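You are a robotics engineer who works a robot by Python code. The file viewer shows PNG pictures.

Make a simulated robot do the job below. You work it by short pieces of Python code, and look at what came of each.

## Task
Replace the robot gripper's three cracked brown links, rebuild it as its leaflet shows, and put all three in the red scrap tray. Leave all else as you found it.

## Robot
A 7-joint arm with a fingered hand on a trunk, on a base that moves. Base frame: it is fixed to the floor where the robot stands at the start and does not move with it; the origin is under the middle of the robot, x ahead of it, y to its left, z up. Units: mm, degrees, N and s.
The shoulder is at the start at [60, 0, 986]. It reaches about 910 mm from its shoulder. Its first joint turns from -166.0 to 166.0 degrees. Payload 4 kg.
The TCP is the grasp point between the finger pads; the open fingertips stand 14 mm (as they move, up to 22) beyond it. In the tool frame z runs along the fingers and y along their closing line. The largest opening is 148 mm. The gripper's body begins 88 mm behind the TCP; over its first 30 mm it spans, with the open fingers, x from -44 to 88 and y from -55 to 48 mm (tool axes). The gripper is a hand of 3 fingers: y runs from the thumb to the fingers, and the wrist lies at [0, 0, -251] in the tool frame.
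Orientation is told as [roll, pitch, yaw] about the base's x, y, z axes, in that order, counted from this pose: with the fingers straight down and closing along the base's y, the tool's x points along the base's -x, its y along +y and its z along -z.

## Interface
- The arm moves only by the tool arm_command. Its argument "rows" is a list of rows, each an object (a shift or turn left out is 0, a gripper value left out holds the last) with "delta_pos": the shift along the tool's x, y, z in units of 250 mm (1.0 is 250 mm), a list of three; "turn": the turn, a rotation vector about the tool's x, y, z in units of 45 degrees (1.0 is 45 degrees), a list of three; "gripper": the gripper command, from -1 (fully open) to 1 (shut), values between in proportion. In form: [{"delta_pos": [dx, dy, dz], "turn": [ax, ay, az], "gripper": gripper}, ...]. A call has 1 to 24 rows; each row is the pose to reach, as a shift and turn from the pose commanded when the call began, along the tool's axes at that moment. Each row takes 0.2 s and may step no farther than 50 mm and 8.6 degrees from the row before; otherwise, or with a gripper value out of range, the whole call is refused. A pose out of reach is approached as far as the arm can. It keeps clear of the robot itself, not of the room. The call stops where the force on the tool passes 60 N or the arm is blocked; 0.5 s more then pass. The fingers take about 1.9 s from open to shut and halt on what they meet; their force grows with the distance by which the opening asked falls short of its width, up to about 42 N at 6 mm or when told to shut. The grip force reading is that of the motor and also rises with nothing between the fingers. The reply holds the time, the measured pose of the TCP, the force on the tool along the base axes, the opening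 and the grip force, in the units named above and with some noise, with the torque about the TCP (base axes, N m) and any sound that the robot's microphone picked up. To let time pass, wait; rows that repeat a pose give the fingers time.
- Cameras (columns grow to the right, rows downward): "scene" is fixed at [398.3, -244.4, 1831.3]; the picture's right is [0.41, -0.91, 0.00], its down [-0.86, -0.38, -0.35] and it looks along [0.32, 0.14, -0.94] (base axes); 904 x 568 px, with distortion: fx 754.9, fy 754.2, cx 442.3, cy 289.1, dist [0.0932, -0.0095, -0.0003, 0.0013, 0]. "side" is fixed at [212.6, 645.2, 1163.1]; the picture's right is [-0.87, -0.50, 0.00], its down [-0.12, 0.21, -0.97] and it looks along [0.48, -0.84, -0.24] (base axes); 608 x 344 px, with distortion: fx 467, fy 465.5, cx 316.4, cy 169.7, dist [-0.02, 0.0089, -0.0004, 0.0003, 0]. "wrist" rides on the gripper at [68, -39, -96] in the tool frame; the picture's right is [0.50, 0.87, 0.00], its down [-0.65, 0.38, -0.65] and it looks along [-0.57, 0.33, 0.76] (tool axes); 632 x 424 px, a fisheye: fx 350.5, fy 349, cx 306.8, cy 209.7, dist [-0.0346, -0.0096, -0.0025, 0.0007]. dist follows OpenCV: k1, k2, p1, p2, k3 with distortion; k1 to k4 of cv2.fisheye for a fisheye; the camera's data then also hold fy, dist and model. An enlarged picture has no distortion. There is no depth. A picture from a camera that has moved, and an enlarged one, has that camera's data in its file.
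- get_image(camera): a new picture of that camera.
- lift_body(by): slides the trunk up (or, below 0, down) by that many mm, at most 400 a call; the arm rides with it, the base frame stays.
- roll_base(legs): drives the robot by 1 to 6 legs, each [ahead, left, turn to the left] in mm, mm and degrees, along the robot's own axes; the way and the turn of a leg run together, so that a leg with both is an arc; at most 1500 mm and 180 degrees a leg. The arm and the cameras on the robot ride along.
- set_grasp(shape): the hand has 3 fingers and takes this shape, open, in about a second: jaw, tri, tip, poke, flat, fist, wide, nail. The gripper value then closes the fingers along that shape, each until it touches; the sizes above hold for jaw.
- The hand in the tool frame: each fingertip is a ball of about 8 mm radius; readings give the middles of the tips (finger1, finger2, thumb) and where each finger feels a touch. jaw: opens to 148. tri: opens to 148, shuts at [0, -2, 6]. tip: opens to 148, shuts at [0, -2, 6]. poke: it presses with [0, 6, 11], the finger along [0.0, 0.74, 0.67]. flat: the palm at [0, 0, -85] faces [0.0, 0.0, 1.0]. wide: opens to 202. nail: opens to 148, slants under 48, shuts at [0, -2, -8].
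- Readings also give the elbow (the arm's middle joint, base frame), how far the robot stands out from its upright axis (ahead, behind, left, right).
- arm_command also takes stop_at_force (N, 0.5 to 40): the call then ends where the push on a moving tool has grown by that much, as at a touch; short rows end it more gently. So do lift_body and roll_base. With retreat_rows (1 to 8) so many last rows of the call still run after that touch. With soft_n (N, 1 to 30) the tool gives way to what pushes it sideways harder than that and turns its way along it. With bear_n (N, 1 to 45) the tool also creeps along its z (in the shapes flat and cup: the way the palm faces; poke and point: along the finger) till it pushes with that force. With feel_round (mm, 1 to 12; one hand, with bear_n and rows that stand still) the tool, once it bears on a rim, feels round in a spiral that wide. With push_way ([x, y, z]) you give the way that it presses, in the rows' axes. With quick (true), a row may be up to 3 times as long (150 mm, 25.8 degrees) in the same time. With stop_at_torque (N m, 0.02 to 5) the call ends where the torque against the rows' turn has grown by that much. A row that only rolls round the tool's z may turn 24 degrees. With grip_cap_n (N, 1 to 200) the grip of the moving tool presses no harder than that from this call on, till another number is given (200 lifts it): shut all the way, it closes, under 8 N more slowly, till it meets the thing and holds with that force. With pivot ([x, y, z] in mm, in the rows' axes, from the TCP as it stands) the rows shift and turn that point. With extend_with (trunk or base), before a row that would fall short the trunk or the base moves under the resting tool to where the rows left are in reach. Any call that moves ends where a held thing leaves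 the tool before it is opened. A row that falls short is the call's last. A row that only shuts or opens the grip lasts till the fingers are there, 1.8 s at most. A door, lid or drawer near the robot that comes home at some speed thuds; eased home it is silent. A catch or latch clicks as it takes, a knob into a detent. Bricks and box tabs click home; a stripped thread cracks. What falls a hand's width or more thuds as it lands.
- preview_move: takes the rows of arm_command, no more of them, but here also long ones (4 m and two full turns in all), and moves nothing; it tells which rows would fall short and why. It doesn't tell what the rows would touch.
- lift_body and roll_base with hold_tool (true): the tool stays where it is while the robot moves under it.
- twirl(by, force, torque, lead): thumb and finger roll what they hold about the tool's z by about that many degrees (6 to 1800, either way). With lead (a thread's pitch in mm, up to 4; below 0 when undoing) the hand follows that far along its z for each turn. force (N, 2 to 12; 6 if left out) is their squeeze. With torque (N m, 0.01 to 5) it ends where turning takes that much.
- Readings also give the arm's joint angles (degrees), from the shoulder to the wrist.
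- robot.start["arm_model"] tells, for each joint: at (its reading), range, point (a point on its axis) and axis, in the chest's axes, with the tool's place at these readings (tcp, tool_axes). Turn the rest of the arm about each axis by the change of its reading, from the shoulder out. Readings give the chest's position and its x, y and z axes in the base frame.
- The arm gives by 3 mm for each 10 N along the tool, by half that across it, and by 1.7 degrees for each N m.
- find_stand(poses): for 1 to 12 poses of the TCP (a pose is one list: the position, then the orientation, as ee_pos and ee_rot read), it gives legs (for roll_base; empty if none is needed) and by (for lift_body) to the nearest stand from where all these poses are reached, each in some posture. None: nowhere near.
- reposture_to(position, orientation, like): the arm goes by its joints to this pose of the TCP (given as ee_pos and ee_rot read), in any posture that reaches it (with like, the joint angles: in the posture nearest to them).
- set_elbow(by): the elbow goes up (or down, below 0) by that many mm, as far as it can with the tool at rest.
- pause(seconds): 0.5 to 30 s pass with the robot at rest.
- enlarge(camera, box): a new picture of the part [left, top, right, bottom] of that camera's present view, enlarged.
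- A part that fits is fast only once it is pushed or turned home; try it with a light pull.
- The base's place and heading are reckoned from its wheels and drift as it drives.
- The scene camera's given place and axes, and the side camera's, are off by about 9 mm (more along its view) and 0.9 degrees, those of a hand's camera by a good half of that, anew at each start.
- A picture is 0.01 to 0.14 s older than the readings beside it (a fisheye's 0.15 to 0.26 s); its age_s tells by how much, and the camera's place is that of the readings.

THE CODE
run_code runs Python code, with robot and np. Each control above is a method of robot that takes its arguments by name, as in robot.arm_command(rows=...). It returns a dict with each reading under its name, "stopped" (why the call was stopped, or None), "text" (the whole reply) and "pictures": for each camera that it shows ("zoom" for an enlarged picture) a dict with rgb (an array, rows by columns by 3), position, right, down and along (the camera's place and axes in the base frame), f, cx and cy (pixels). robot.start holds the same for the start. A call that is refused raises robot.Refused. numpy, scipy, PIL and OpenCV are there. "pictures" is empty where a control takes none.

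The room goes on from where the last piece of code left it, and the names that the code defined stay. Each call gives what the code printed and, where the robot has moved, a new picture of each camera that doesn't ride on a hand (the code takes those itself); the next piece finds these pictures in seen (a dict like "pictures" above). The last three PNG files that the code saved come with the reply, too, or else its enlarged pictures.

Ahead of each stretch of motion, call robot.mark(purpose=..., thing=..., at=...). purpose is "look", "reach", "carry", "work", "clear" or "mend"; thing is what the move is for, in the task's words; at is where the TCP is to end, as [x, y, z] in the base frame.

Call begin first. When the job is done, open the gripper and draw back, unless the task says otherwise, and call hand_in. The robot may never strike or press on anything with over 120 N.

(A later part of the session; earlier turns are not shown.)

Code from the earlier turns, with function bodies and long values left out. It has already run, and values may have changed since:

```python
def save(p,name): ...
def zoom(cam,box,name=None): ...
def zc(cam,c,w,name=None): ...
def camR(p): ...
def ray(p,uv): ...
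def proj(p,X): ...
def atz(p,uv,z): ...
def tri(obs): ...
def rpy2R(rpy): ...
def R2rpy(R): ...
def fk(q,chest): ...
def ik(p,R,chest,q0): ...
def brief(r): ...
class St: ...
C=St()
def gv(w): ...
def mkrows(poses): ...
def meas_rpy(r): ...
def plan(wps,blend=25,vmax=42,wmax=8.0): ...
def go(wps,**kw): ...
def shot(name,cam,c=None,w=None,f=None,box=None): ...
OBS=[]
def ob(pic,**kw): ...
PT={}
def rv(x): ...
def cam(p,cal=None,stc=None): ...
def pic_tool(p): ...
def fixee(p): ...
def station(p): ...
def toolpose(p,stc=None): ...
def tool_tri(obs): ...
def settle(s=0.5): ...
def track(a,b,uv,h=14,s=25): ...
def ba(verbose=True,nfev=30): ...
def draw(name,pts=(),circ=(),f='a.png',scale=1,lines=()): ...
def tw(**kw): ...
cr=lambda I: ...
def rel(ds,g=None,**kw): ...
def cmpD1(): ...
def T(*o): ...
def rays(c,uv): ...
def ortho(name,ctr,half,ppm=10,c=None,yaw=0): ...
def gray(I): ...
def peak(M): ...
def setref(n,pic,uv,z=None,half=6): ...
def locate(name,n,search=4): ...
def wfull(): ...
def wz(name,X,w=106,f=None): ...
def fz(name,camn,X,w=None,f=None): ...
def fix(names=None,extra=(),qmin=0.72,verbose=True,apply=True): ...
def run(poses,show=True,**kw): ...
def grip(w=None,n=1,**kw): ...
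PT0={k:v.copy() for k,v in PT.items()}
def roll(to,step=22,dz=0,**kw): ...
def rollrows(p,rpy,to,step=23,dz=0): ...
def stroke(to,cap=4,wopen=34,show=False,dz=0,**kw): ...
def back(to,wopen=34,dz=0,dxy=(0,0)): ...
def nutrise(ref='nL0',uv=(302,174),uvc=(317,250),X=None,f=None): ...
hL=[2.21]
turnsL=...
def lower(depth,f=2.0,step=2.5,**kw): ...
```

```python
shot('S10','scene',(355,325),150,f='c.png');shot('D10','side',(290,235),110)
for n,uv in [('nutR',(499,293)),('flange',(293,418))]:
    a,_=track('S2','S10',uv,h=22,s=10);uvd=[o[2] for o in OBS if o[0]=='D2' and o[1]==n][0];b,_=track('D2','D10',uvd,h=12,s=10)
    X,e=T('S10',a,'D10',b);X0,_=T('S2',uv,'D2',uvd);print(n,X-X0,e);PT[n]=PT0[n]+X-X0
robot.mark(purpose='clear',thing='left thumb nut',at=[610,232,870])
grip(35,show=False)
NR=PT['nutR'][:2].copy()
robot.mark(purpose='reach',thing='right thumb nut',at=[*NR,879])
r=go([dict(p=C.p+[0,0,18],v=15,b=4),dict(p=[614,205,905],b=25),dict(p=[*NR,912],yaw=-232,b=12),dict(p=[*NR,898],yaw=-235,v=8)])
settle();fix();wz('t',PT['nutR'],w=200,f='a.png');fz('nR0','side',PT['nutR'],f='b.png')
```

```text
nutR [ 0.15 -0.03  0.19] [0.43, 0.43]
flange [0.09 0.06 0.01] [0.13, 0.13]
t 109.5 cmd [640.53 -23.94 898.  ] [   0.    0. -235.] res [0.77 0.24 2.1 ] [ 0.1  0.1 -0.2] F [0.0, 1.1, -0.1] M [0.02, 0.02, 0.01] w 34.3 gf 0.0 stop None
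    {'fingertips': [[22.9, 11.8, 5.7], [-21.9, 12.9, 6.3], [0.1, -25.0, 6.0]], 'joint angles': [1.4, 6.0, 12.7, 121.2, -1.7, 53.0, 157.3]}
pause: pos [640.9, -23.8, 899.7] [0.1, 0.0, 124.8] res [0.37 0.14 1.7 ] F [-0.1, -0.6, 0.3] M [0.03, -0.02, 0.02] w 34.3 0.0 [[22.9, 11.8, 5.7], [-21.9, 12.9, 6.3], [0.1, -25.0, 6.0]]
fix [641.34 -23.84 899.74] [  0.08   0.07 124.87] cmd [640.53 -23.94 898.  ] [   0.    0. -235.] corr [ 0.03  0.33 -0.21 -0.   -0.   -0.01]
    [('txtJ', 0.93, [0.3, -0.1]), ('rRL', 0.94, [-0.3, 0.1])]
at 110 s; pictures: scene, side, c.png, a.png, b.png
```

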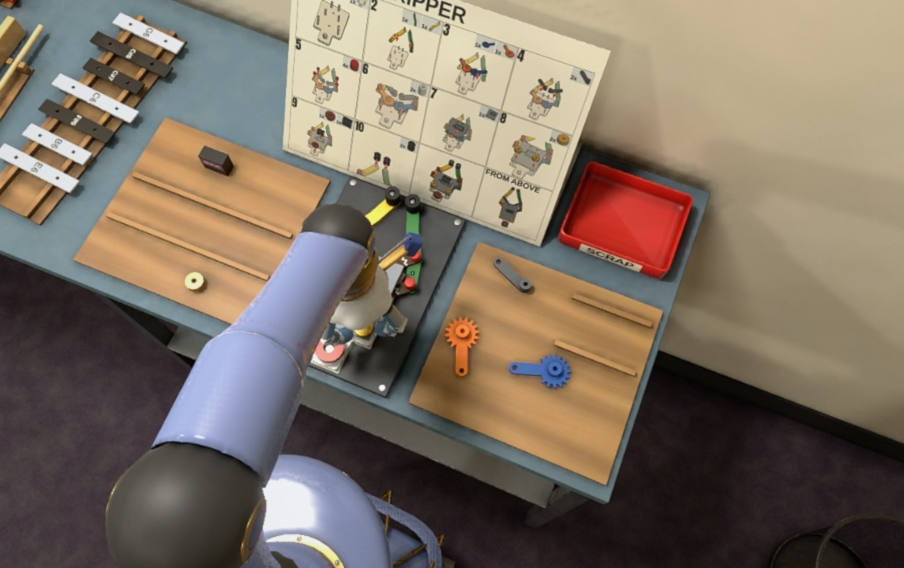

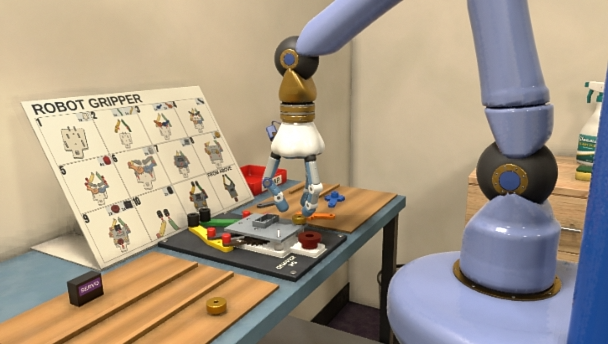

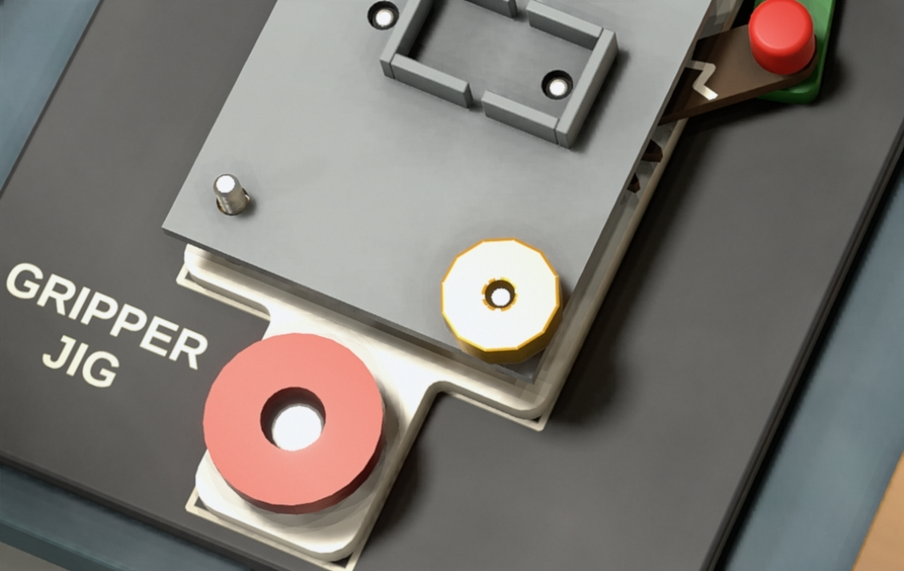

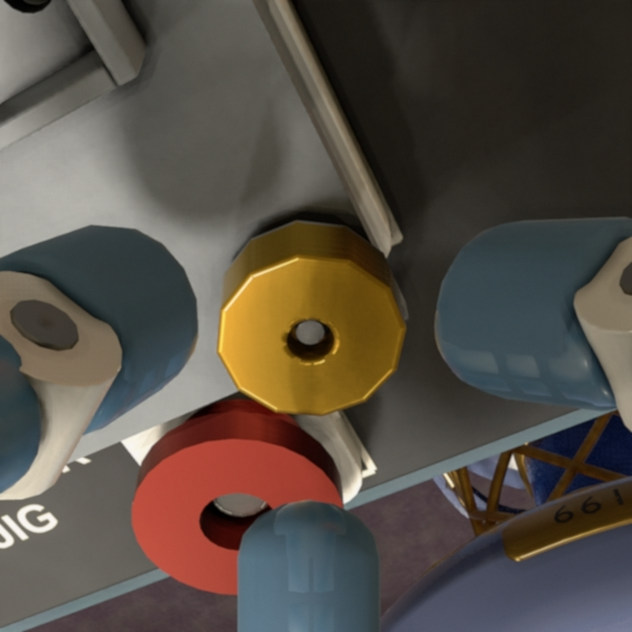

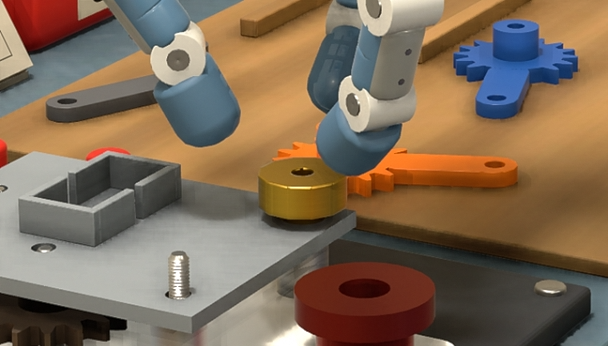

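```python
X=atz(cam('t'),(311,341),876.8);print(X,NR)
NR=(X[:2]+NR)/2
r=go([dict(p=[*NR,879.4],w=33,v=8)],stop_at_force=4)
robot.mark(purpose='work',thing='right thumb nut',at=[*NR,883])
def riseR(f=None): return nutrise('nR0',(302,171),(191,319),X=PT['nutR'],f=f)
hR=[0]
for i in range(2):
    r=stroke(125,cap=4 if i==0 else 3)
    if r.get('heard') or r['stopped']: print(r['text']);break
    r=back(-235,wopen=33,dz=0.8);print(r['wrist_force'],r['stopped']);hR.append(riseR('a.png'))
```

```text
[640.11 -23.52 876.8 ] [640.53 -23.94]
t 111.3 cmd [640.32 -23.73 879.4 ] [   0.    0. -235.] res [-0.22 -0.17  0.  ] [ 0.1  0.  -0.2] F [-0.3, 0.9, -0.1] M [-0.01, -0.02, 0.02] w 32.9 gf 0.0 stop None
    {'fingertips': [[20.7, 12.4, 5.6], [-21.1, 12.3, 5.5], [-0.8, -23.2, 6.7]], 'joint angles': [1.1, 7.7, 12.6, 123.4, -2.3, 49.2, 158.0]}
stroke: F [-0.2, -0.2, 2.3] M [-0.02, 0.01, -0.03] w 22.7 3.9 None None yaw 125.0 125.3
[-0.7, -0.2, -0.2] None
   nut shift px [-0.2 -3.9] plate [ 4.1 -0.2] q 0.97 0.99 rise mm 1.13
stroke: F [1.0, -1.5, -0.6] M [-0.03, 0.0, 0.0] w 21.0 3.3 None None yaw 125.0 125.2
[1.3, -0.2, -0.3] None
   nut shift px [ 3.  -6.4] plate [ 3.5 -0.1] q 0.84 0.99 rise mm 1.92
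at 131 s; pictures: scene, side, a.png
```

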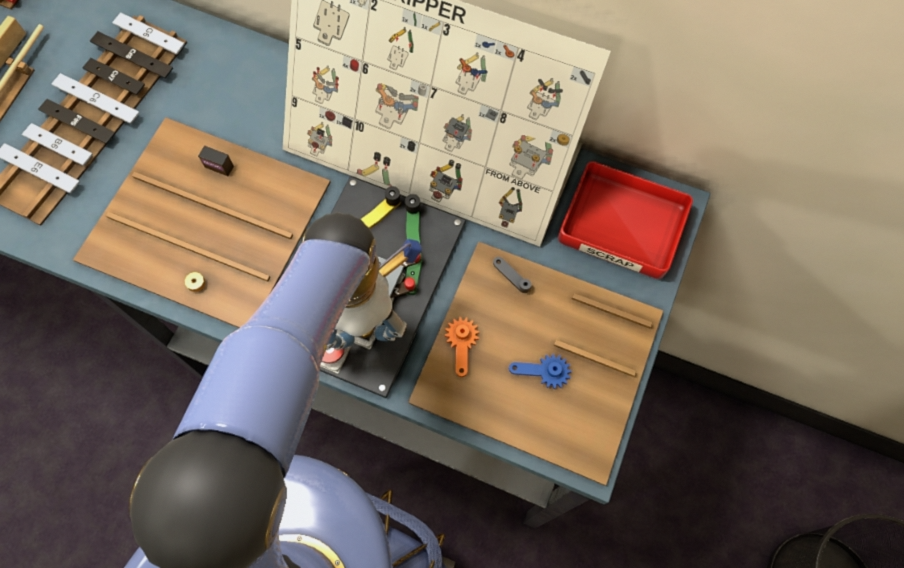

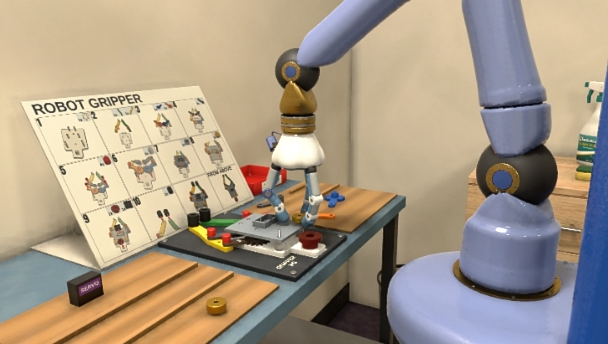

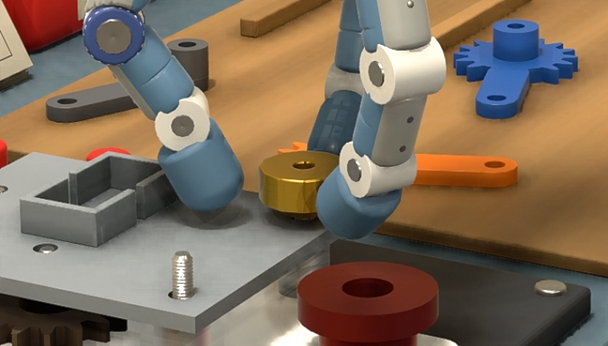

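```python
for i in range(2):
    r=stroke(125,cap=3)
    r=back(-235,wopen=33,dz=0.8 if i==0 else 0.6);hR.append(riseR())
r=stroke(120,cap=3)
NR_pick=(C.p.copy(),C.rpy.copy())
robot.mark(purpose='carry',thing='right thumb nut',at=[612,165,843])
r=rel([[0,0,1],[0,0,2.5],[0,0,4]],stop_at_force=2.5)
riseR('a.png');wfull();wz('t',PT['nutR']+[0,0,8],w=200,f='b.png')
```

```text
stroke: F [1.1, -0.8, 0.7] M [0.04, -0.03, -0.03] w 20.9 4.0 None None yaw 125.0 125.1
   nut shift px [ 2.7 -9.1] plate [2.  0.9] q 0.83 1.0 rise mm 3.06
stroke: F [1.2, 1.6, 0.5] M [0.04, -0.01, -0.01] w 21.0 2.8 None None yaw 125.0 125.2
   nut shift px [ -0.1 -11.2] plate [0.2 1.1] q 0.84 1.0 rise mm 3.76
stroke: F [0.4, -0.2, 0.1] M [0.0, -0.01, 0.0] w 22.0 3.2 None None yaw 120.0 120.2
t 154.7 cmd [640.32 -23.73 886.4 ] [  0.   0. 120.] res [ 0.18  0.43 -2.2 ] [-0.1  0.   0. ] F [-0.9, 0.5, -0.5] M [-0.01, 0.03, 0.0] w 22.2 gf 3.6 stop None
    {'fingertips': [[15.9, 9.3, 5.7], [-17.0, 9.6, 5.9], [-0.3, -17.5, 5.6]], 'touch': [[10.4, 8.1, 6.5], [-11.1, 7.1, 5.6], [-2.2, -12.3, 5.6]], 'joint angles': [59.4, 35.1, 88.1, 122.9, -40.5, 62.5, -160.3]}
   nut shift px [  1.6 -24.3] plate [-0.3  1. ] q 0.88 0.99 rise mm 7.73
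at 155 s; pictures: scene, side, a.png, b.png
```

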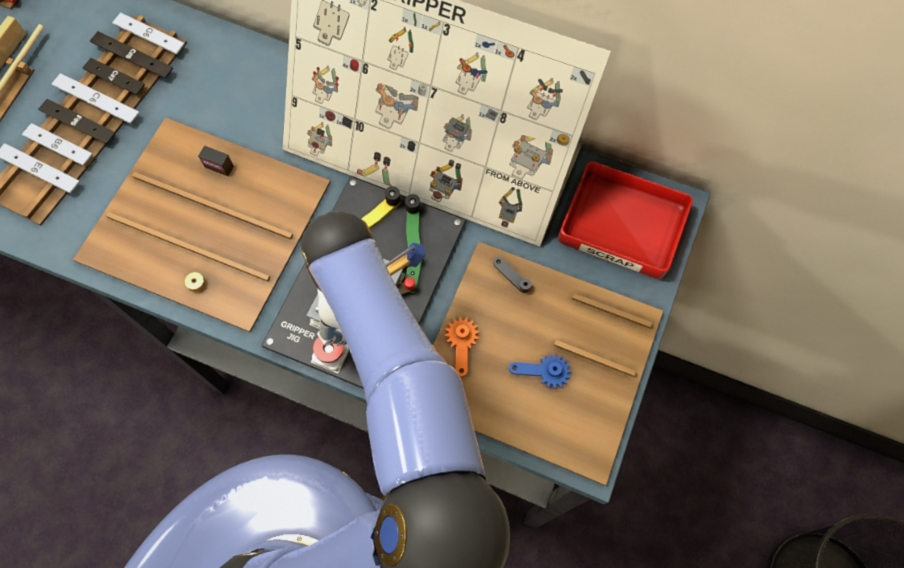

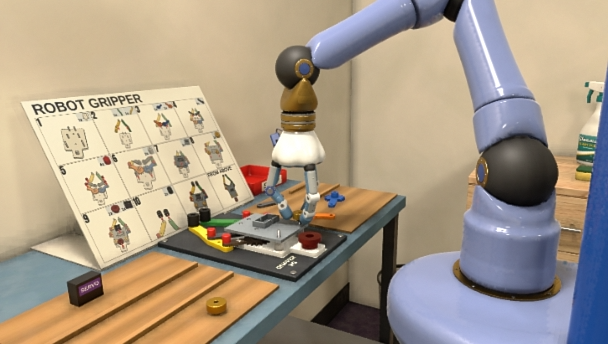

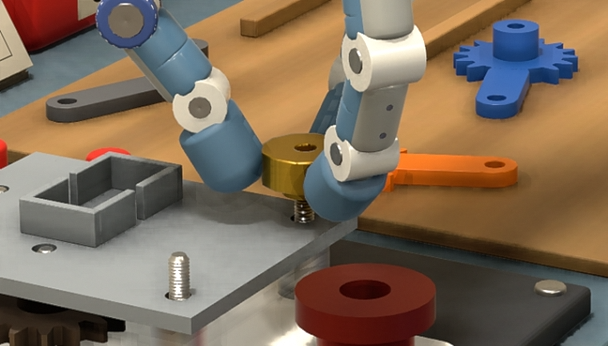

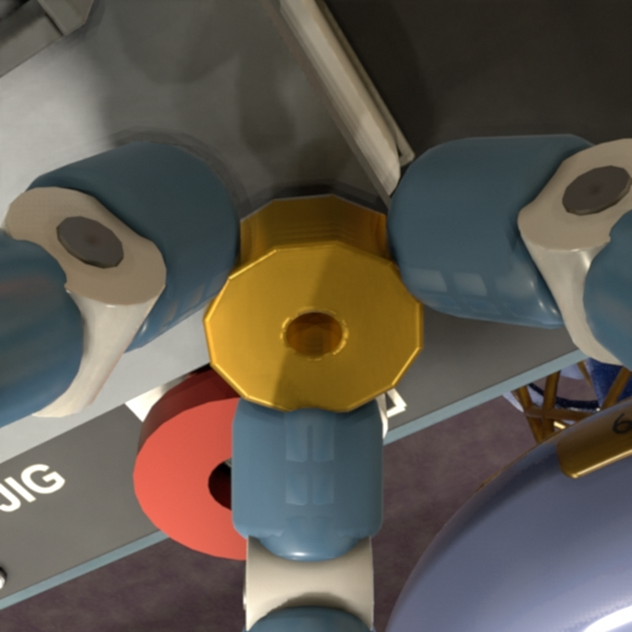

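```python
r=go([dict(p=C.p+[0,0,9],v=5,b=2),dict(p=C.p+[0,0,24],v=15,b=12),dict(p=[612,165,900],yaw=42,b=25),dict(p=[612,165,849],yaw=30,v=16)])
r=lower(9)
NR_park=(C.p.copy(),C.rpy.copy())
fz('t','side',[612,165,835],f='a.png')
shot('S11','scene',(370,265),150,f='b.png');shot('S12','scene',(355,325),150,f='c.png');shot('D11','side',(235,230),110);shot('D12','side',(290,235),110)
```

```text
t 158.5 cmd [612. 165. 849.] [ 0.  0. 30.] res [ 0.8  1.5 -0.9] [0.  0.1 0.2] F [0.1, 0.7, 0.6] M [-0.02, -0.01, -0.03] w 22.2 gf 3.4 stop None
    {'fingertips': [[15.9, 9.3, 5.7], [-17.0, 9.6, 5.9], [-0.3, -17.5, 5.6]], 'touch': [[10.3, 7.8, 5.7], [-11.0, 7.3, 5.1], [-2.1, -12.1, 5.7]], 'joint angles': [4.6, 28.1, 53.6, 113.9, -28.6, 52.3, -56.2]}
t 159.9 cmd [612.   165.   842.08] [ 0.  0. 30.] res [-0.7  -0.3   0.02] [0.  0.1 0.2] F [-0.4, 0.7, 0.5] M [0.02, 0.01, -0.01] w 22.1 gf 3.0 stop stopped in row 4: the force on the tool changed by as much as was asked; the commanded pose now lies on the row's line, as far along as the tool got
    {'fingertips': [[15.9, 9.3, 5.7], [-17.0, 9.6, 5.9], [-0.3, -17.5, 5.6]], 'touch': [[10.5, 8.5, 5.5], [-10.9, 6.3, 5.7], [-1.9, -12.1, 6.5]], 'joint angles': [4.4, 28.5, 53.0, 114.8, -29.2, 51.1, -55.8]}
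at 160 s; pictures: scene, side, a.png, b.png, c.png
```

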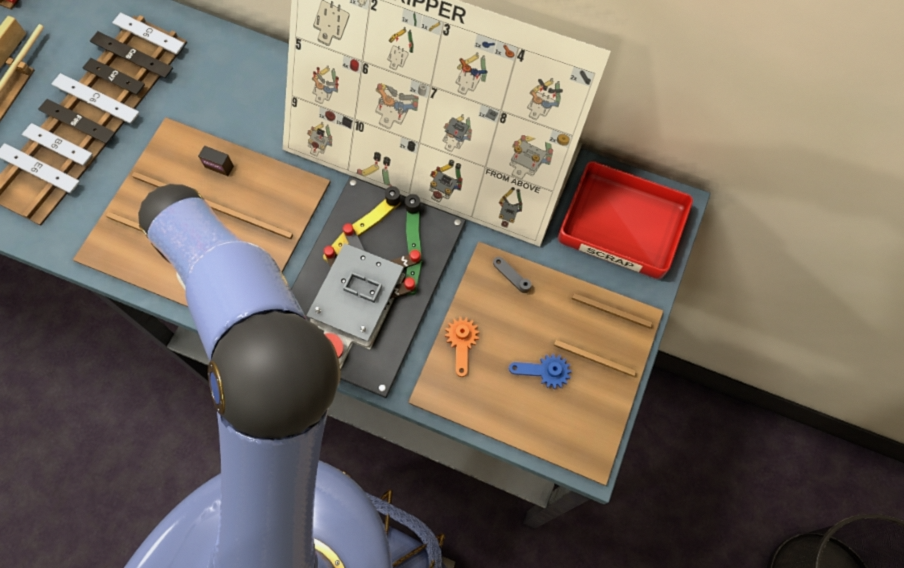

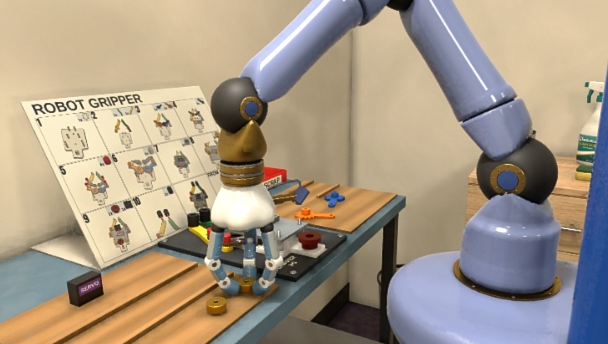

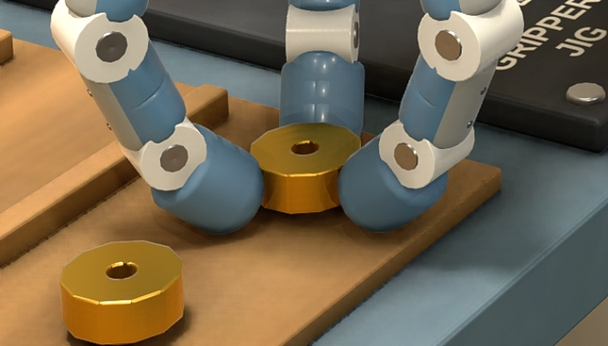

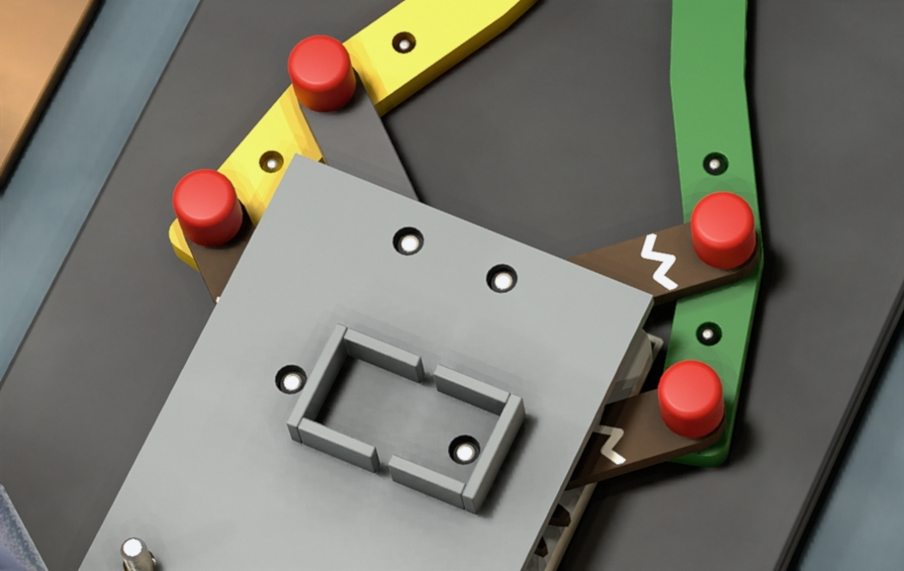

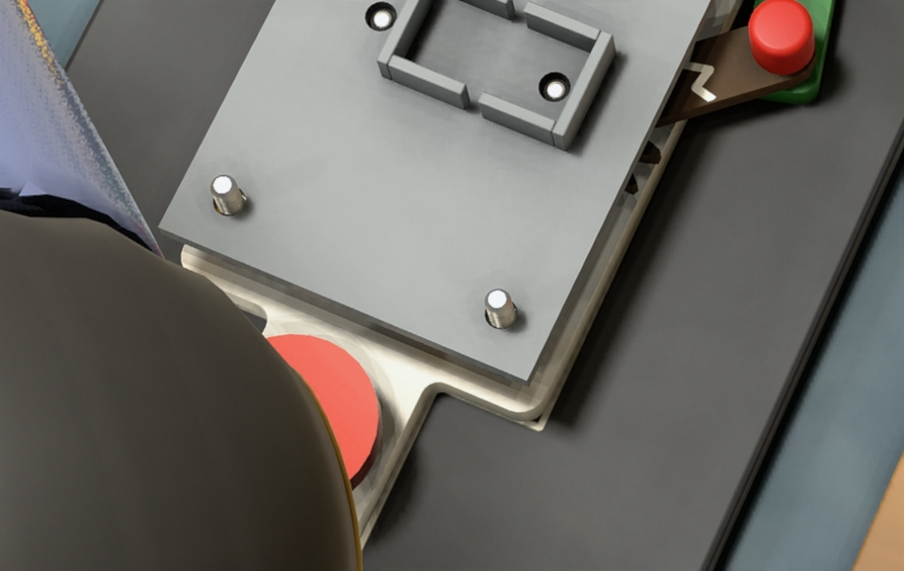

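```python
PC=np.array([atz(cam('S11'),(296,154),862.5),atz(cam('S11'),(654,295),862.5),atz(cam('S12'),(527,380),862.5),atz(cam('S12'),(159,228),862.5)]);print(PC)
pc=PC.mean(0);ax=(PC[0]+PC[1]-PC[2]-PC[3])/2;pl_yaw=np.degrees(np.arctan2(ax[1],ax[0]));print(pc,pl_yaw,np.linalg.norm(ax),np.linalg.norm(PC[0]-PC[1]))
PG=pc+ax/np.linalg.norm(ax)*5.0;PG[2]=866.3
robot.mark(purpose='clear',thing='right thumb nut',at=[612,165,870])
grip(35,show=False)
robot.mark(purpose='reach',thing='top plate',at=PG.tolist())
r=go([dict(p=C.p+[0,0,20],v=15,b=4),dict(p=[622,148,905],b=25,w=50),dict(p=[PG[0],PG[1],910],yaw=pl_yaw-28,w=118,b=12),dict(p=[PG[0],PG[1],892],yaw=pl_yaw-30,v=8,w=122)])
settle();fix();shot('t','wrist',f='a.png');fz('tt','side',PG,w=140,f='b.png')
```

```text
[[743.13  59.02 862.5 ]
 [745.91 -32.63 862.5 ]
 [628.27 -35.41 862.5 ]
 [625.63  56.   862.5 ]]
[685.73  11.75 862.5 ] 1.4105685847534277 117.60633229216735 91.69412815588946
t 164.2 cmd [690.73  11.87 892.  ] [  0.     0.   -28.59] res [-0.23  1.13 -0.7 ] [ 0.    0.   -0.11] F [-0.1, -0.4, 0.8] M [-0.01, -0.01, -0.01] w 116.7 gf 0.0 stop None
    {'fingertips': [[58.4, 34.3, 6.5], [-59.0, 33.9, 6.5], [0.4, -68.6, 5.9]], 'joint angles': [20.4, 19.1, 41.2, 110.7, -15.1, 55.7, -33.5]}
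pause: pos [690.5, 12.9, 891.4] [0.0, 0.0, -28.6] res [-0.23  1.03 -0.6 ] F [-0.2, 0.2, -0.7] M [0.01, 0.01, 0.0] w 120.1 0.0 [[58.4, 35.0, 6.5], [-60.2, 34.4, 6.4], [0.4, -68.6, 5.9]]
fix [690.57  12.52 891.51] [ -0.03  -0.01 -28.64] cmd [690.73  11.87 892.  ] [  0.     0.   -28.59] corr [-0.56  0.18 -0.14 -0.01  0.    0.01]
    [('rFL', 0.9, [0.1, -0.0]), ('rFR', 0.87, [-0.1, 0.0])]
at 165 s; pictures: scene, side, a.png, b.png
```

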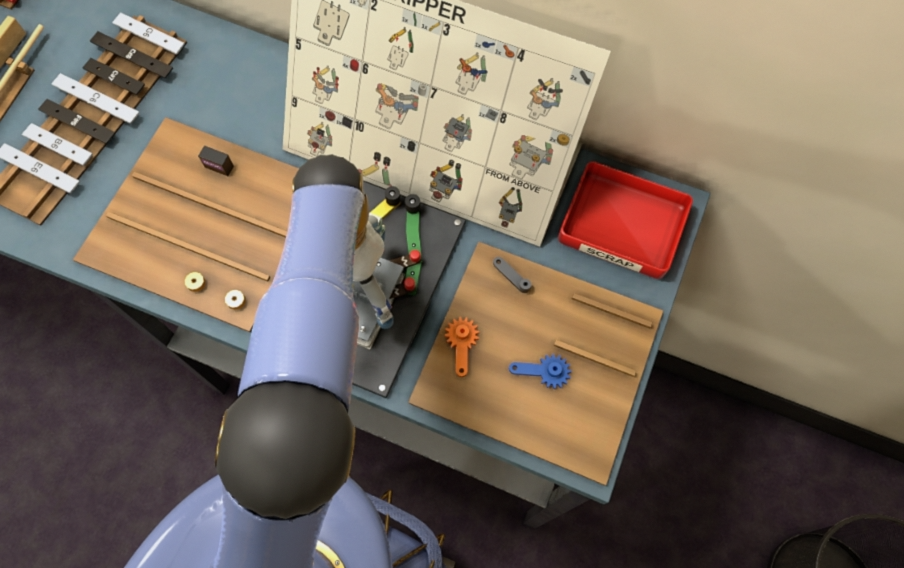

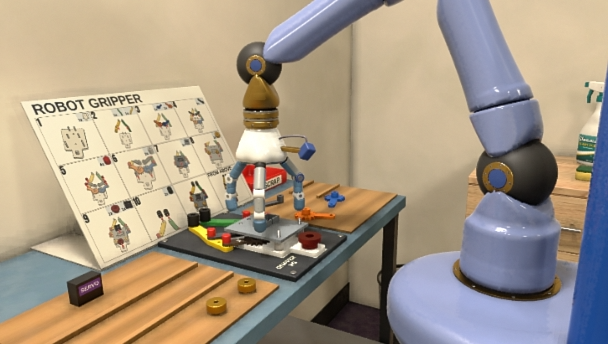

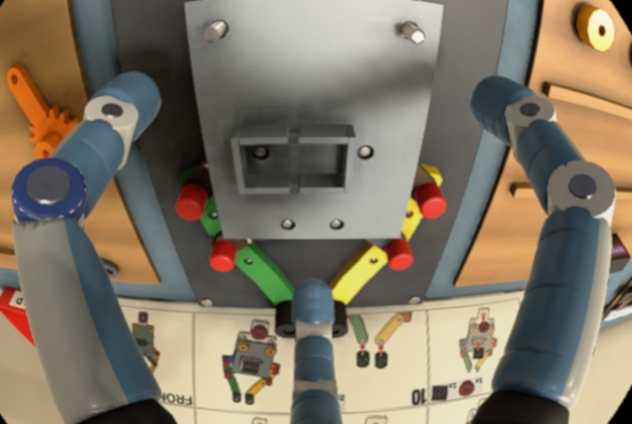

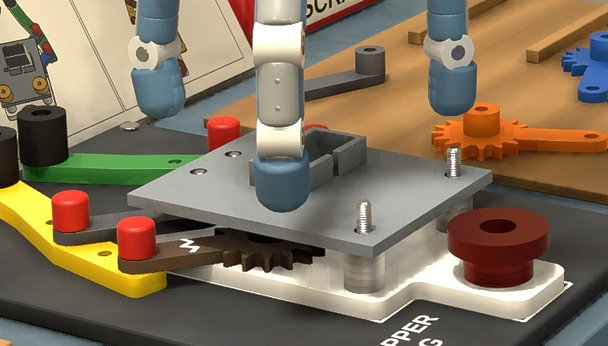

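```python
r=go([dict(p=[PG[0],PG[1],866.7],v=8)],stop_at_force=3)
r=grip(n=3,grip_cap_n=4)
PL_pick=(C.p.copy(),C.rpy.copy())
shot('pl0','wrist',f='a.png');fz('pl0s','side',PG,w=140,f='b.png')
```

```text
t 166.3 cmd [690.73  11.87 866.7 ] [  0.     0.   -28.59] res [ 0.07 -0.67 -0.4 ] [ 0.    0.1  -0.01] F [0.1, 0.0, 0.1] M [0.0, 0.0, 0.02] w 120.1 gf 0.1 stop None
    {'fingertips': [[58.4, 35.0, 6.5], [-60.2, 34.4, 6.4], [0.4, -68.6, 5.9]], 'joint angles': [19.3, 21.3, 39.8, 112.8, -17.2, 51.9, -32.0]}
t 168.1 cmd [690.73  11.87 866.7 ] [  0.     0.   -28.59] res [ 0.47 -0.37 -0.1 ] [ 0.    0.   -0.01] F [1.4, 1.1, 0.4] M [0.03, 0.0, 0.0] w 104.2 gf 4.1 stop None
    {'mean force': [0.33, 0.56, 0.06], 'fingertips': [[51.7, 30.1, 5.6], [-51.8, 29.2, 5.8], [-0.1, -59.9, 6.2]], 'touch': [[49.5, 24.9, 6.2], [-45.8, 26.1, 5.7], [2.4, -55.3, 6.4]], 'joint angles': [19.3, 21.3, 39.8, 112.7, -17.2, 51.9, -32.0]}
at 168 s; pictures: scene, side, a.png, b.png
```

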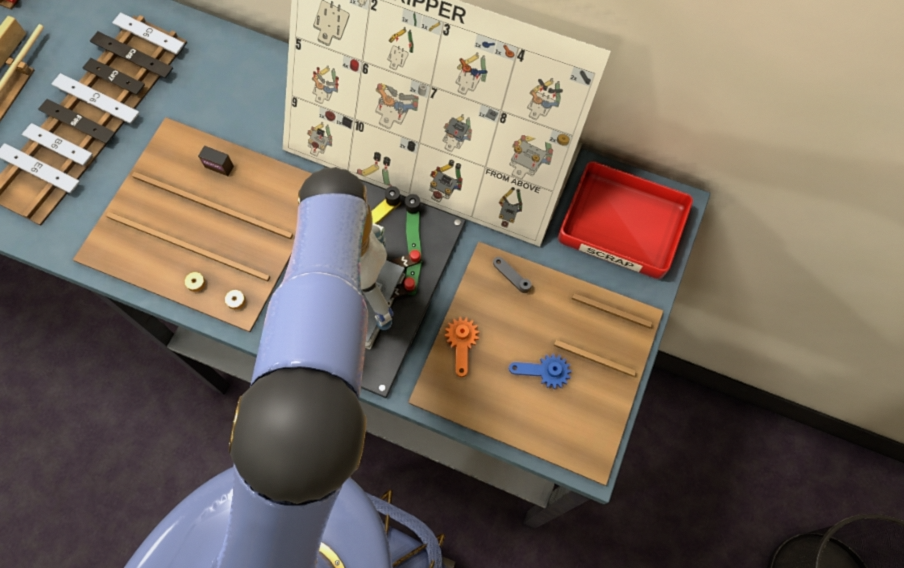

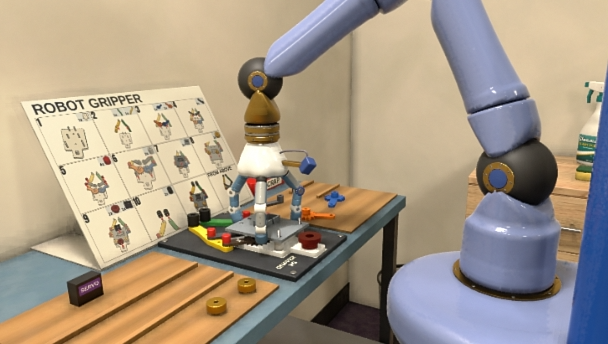

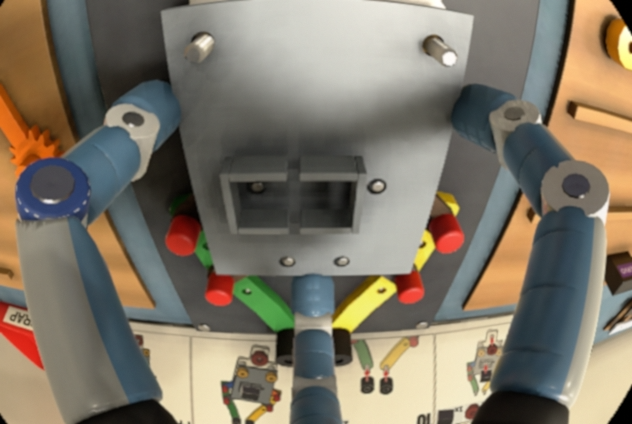

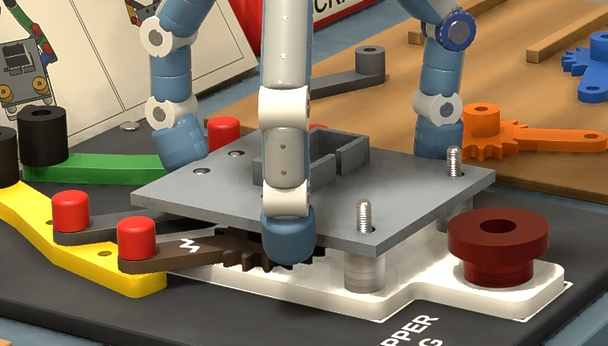

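```python
robot.mark(purpose='carry',thing='top plate',at=[714,200,842])
r=rel([[0.2,0.2,1],[0.3,0.3,2.5],[0.3,0.3,4],[0.3,0.3,6]],stop_at_force=3)
shot('pl1','wrist',f='a.png');fz('pl1s','side',PG,w=140,f='b.png')
for n,uv in [('pRL',(375,248)),('pFL',(133,196)),('pRR',(494,169)),('flange',(497,227)),('cap',(136,222)),('studL',(364,203)),('holeL',(201,171))]:
    print(n,track('pl0s','pl1s',uv,h=8,s=20)[0]-uv,end='; ')
```

```text
t 169.4 cmd [691.03  12.17 872.7 ] [  0.     0.   -28.59] res [-1.93  0.83  0.4 ] [ 0.    0.   -0.01] F [1.2, 1.1, -1.4] M [0.03, -0.06, 0.01] w 104.1 gf 4.2 stop None
    {'fingertips': [[50.7, 29.8, 5.4], [-51.1, 29.8, 5.9], [-0.1, -59.9, 6.2]], 'touch': [[47.5, 25.4, 6.7], [-46.5, 26.6, 6.0], [4.4, -53.9, 6.0]], 'joint angles': [19.5, 20.6, 40.2, 112.4, -16.6, 52.7, -32.4]}
pRL [  0.43 -12.9 ]; pFL [  0.02 -13.74]; pRR [ -0.18 -11.76]; flange [0.05 0.1 ]; cap [-0.06 -0.1 ]; studL [0.03 0.02]; holeL [ -0.22 -12.73];
at 169 s; pictures: scene, side, a.png, b.png
```

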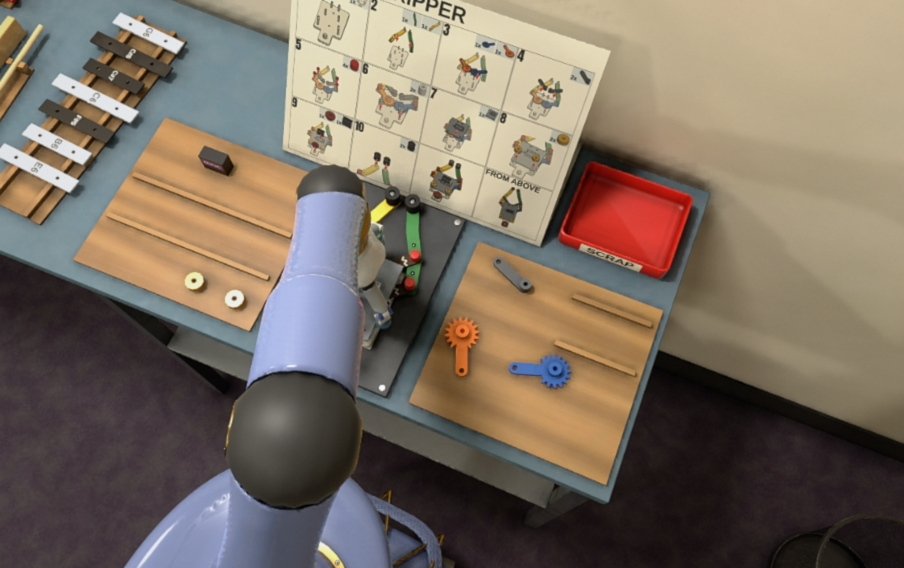

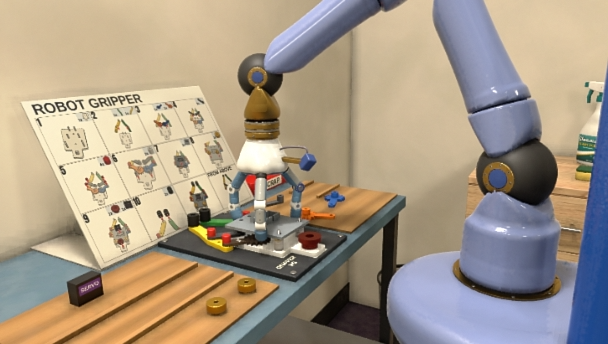

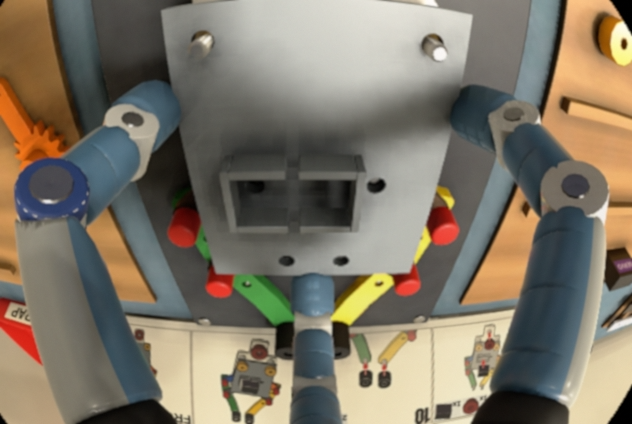

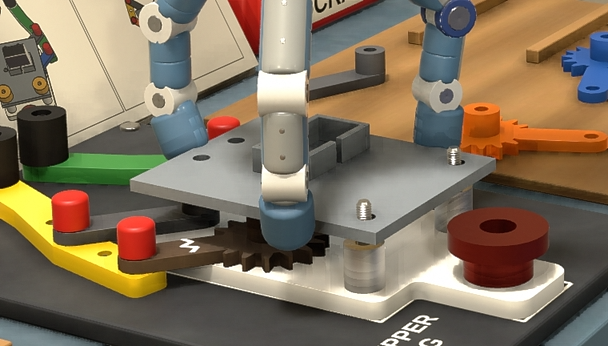

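```python
r=rel([[0.2,0.2,3],[0.3,0.3,6],[0.3,0.3,9],[0.3,0.3,12]],stop_at_force=3)
if not r['stopped']:
    shot('pl2','wrist');fz('pl2s','side',PG,w=140,f='c.png')
    r=go([dict(p=C.p+[0,0,20],v=12,b=10),dict(p=[714.5,200,902],b=25,v=32),dict(p=[714.5,200,850],v=14)])
    r=lower(11)
    PL_park=(C.p.copy(),C.rpy.copy())
    shot('t','wrist',f='a.png');fz('tt','side',[714,200,836],w=200,f='b.png')
```

```text
t 170.7 cmd [691.33  12.47 884.7 ] [  0.     0.   -28.59] res [-1.23  0.03  0.2 ] [ 0.    0.   -0.01] F [0.5, 0.9, -0.7] M [-0.02, 0.0, -0.01] w 102.8 gf 3.9 stop None
    {'fingertips': [[51.8, 30.4, 5.8], [-50.5, 30.2, 6.2], [0.0, -60.6, 5.5]], 'touch': [[49.1, 23.1, 5.8], [-44.8, 25.3, 6.5], [2.3, -54.8, 5.7]], 'joint angles': [20.0, 19.5, 40.6, 111.1, -15.4, 54.8, -33.3]}
t 173.5 cmd [714.5 200.  850. ] [  0.     0.   -28.59] res [-1.1  1.5 -1.6] [ 0.    0.   -0.01] F [-0.4, 0.4, -1.3] M [0.03, -0.03, -0.02] w 102.1 gf 3.8 stop None
    {'fingertips': [[51.8, 28.9, 6.0], [-49.6, 29.0, 5.5], [0.0, -60.6, 5.5]], 'touch': [[49.2, 24.9, 5.6], [-44.8, 25.3, 5.7], [3.4, -55.9, 5.7]], 'joint angles': [-8.8, 38.9, 38.1, 89.7, -26.4, 60.7, -7.6]}
t 174.9 cmd [714.5  200.   843.29] [  0.     0.   -28.59] res [-0.6   1.2   0.01] [-0.1   0.   -0.01] F [0.1, -1.0, 0.2] M [0.01, 0.0, 0.04] w 101.9 gf 4.3 stop stopped in row 4: the force on the tool changed by as much as was asked; the commanded pose now lies on the row's line, as far along as the tool got
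    {'fingertips': [[51.8, 28.9, 6.0], [-50.6, 27.7, 6.4], [0.0, -60.6, 5.5]], 'touch': [[48.9, 24.0, 6.1], [-44.7, 24.8, 5.8], [3.1, -55.7, 5.3]], 'joint angles': [-8.9, 39.3, 37.8, 89.9, -26.6, 60.1, -7.5]}
at 175 s; pictures: scene, side, c.png, a.png, b.png
```

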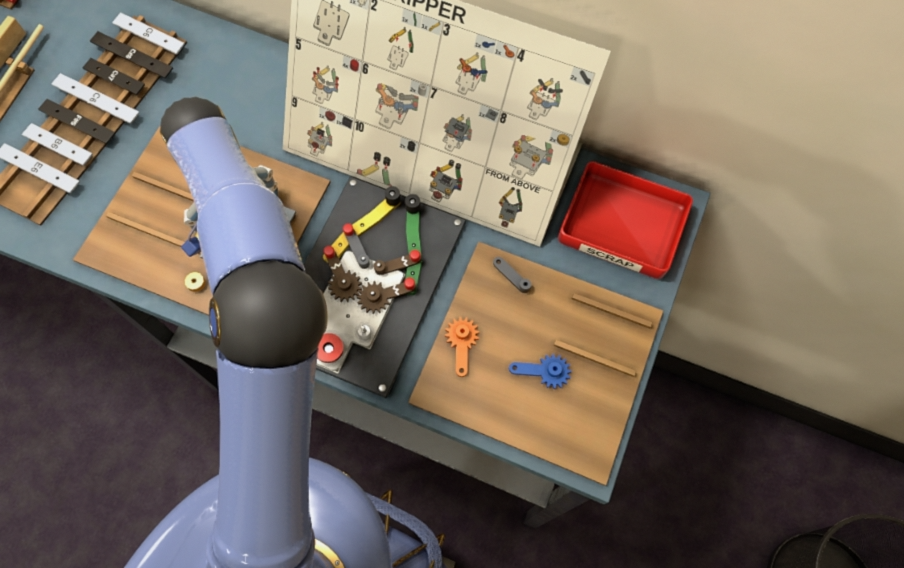

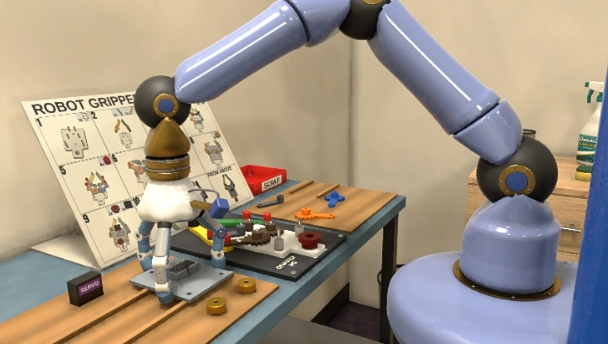

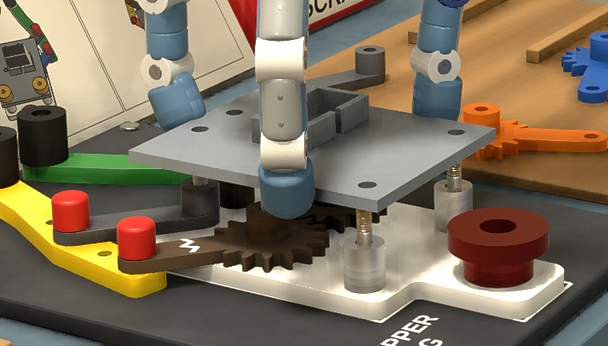

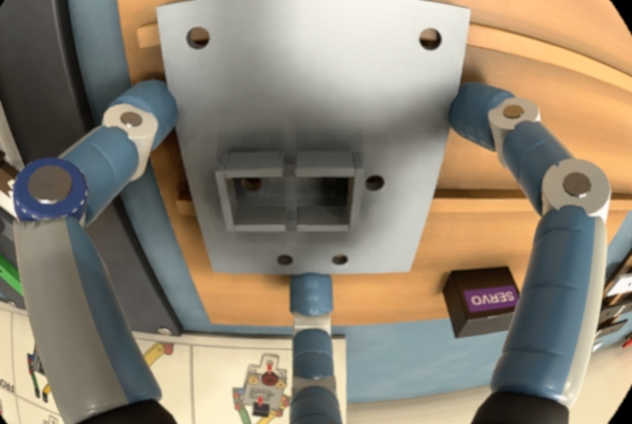

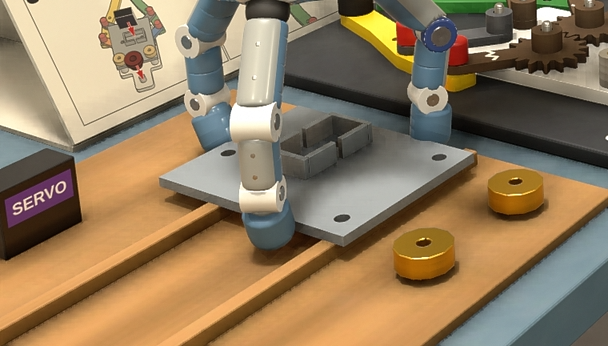

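```python
shot('S13','scene',(372,268),150,f='a.png');shot('D13','side',(240,230),101,f='b.png');shot('D14','side',(275,232),101,f='c.png');shot('S14','scene',(375,315),150)
```

```text
at 175 s; pictures: a.png, b.png, c.png
```

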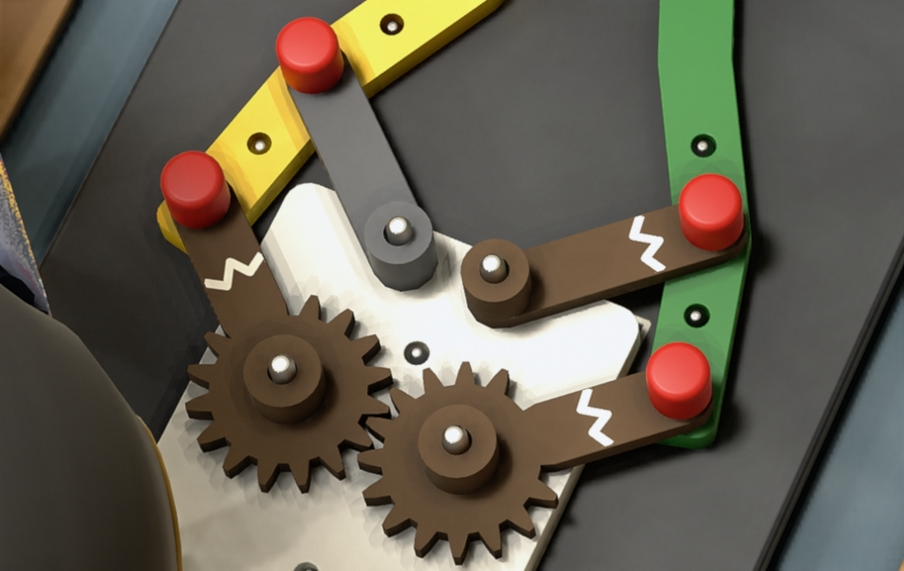

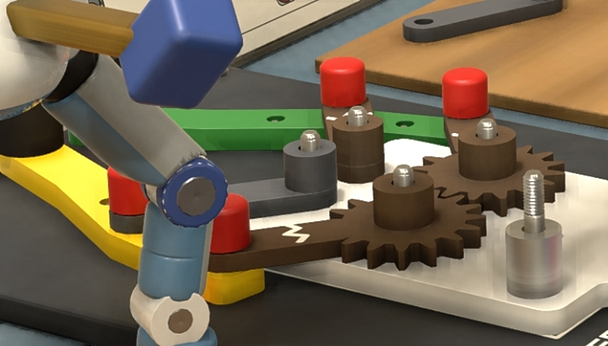

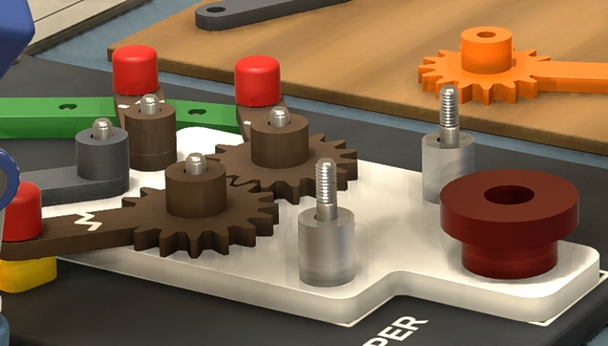

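```python
for n,o in [('capGf',('S13',(711,202),'D13',(343,64),'D14',(135,52))),('capGr',('S13',(679,370),'D13',(465,75),'D14',(257,63))),
 ('pinGL',('S13',(281,365),'D14',(195,155))),('pinGR',('S13',(455,435),'D14',(280,109))),('pinLR',('S13',(492,264),'D14',(150,97))),('pinLL',('S13',(398,226),'D14',(103,120))),
 ('hubGL',('S13',(283,371),'D14',(196,170))),('hubGR',('S13',(457,442),'D14',(281,124))),('hubLR',('S13',(495,272),'D14',(150,110)))]:
    X,e=T(*o);print(n,X,e);PT[n]=X
PT['capYr']=atz(cam('S13'),(192,177),858.7);print(PT['capYr'])
print('link top',T('S13',(228,261),'D14',(88,222)),T('S13',(703,146),'D14',(68,107)),T('S13',(696,316),'D14',(198,112)))
robot.mark(purpose='clear',thing='top plate',at=[714.5,200,875])
grip(120,show=False)
robot.mark(purpose='reach',thing='left rear red cap',at=[*PT['capYr'][:2],861])
r=go([dict(p=C.p+[0,0,26],v=16,b=4),dict(p=[716,178,900],b=20,w=100),dict(p=[*PT['capYr'][:2],900],yaw=-2,w=28,b=10),dict(p=[*PT['capYr'][:2],882],yaw=0,v=8,w=26)])
settle();fix();wz('t',PT['capYr'],w=200,f='a.png');fz('cy0','side',PT['capYr'],f='b.png')
```

```text
capGf [771.32 -38.14 858.39] [0.1, 0.03, 0.08]
capGr [730.04 -49.53 858.32] [0.04, 0.04, 0.07]
pinGL [691.96  33.49 861.99] [0.3, 0.3]
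pinGR [693.06 -10.62 861.91] [0.05, 0.05]
pinLR [734.65   0.55 861.78] [0.09, 0.09]
pinLL [733.93  24.53 862.2 ] [0.05, 0.05]
hubGL [692.    33.58 857.39] [0.06, 0.06]
hubGR [693.05 -10.69 857.03] [0.1, 0.1]
hubLR [734.86   0.27 857.27] [0.27, 0.27]
[726.1   74.93 858.7 ]
link top (array([713.15,  60.27, 846.85]), [1.42, 1.42]) (array([790.9 , -26.12, 839.42]), [0.01, 0.01]) (array([750.39, -43.52, 839.54]), [0.04, 0.04])
t 178.9 cmd [726.1   74.93 882.  ] [0. 0. 0.] res [ 0.6  -1.13  2.  ] [-0.1  0.   0. ] F [0.2, -0.1, 0.9] M [-0.02, 0.02, 0.02] w 27.7 gf 0.1 stop None
    {'fingertips': [[16.1, 9.1, 5.0], [-16.1, 9.4, 5.2], [-0.7, -20.9, 4.9]], 'joint angles': [13.4, 30.0, 45.5, 99.6, -24.4, 60.6, -49.5]}
pause: pos [726.8, 73.8, 883.7] [-0.1, -0.1, -0.1] res [ 0.7  -1.13  1.7 ] F [0.0, 0.1, 0.6] M [0.02, -0.01, -0.03] w 26.3 0.0 [[18.1, 9.3, 6.3], [-17.2, 10.9, 6.5], [-0.6, -19.9, 6.5]]
fix [725.97  73.66 884.96] [-0.15 -0.07 -0.07] cmd [726.1   74.93 882.  ] [0. 0. 0.] corr [-0.28 -0.73  0.99 -0.03 -0.01  0.01]
    [('rFL', 0.93, [0.3, 0.0]), ('rFR', 0.89, [-0.4, 0.2])]
at 179 s; pictures: scene, side, a.png, b.png
```

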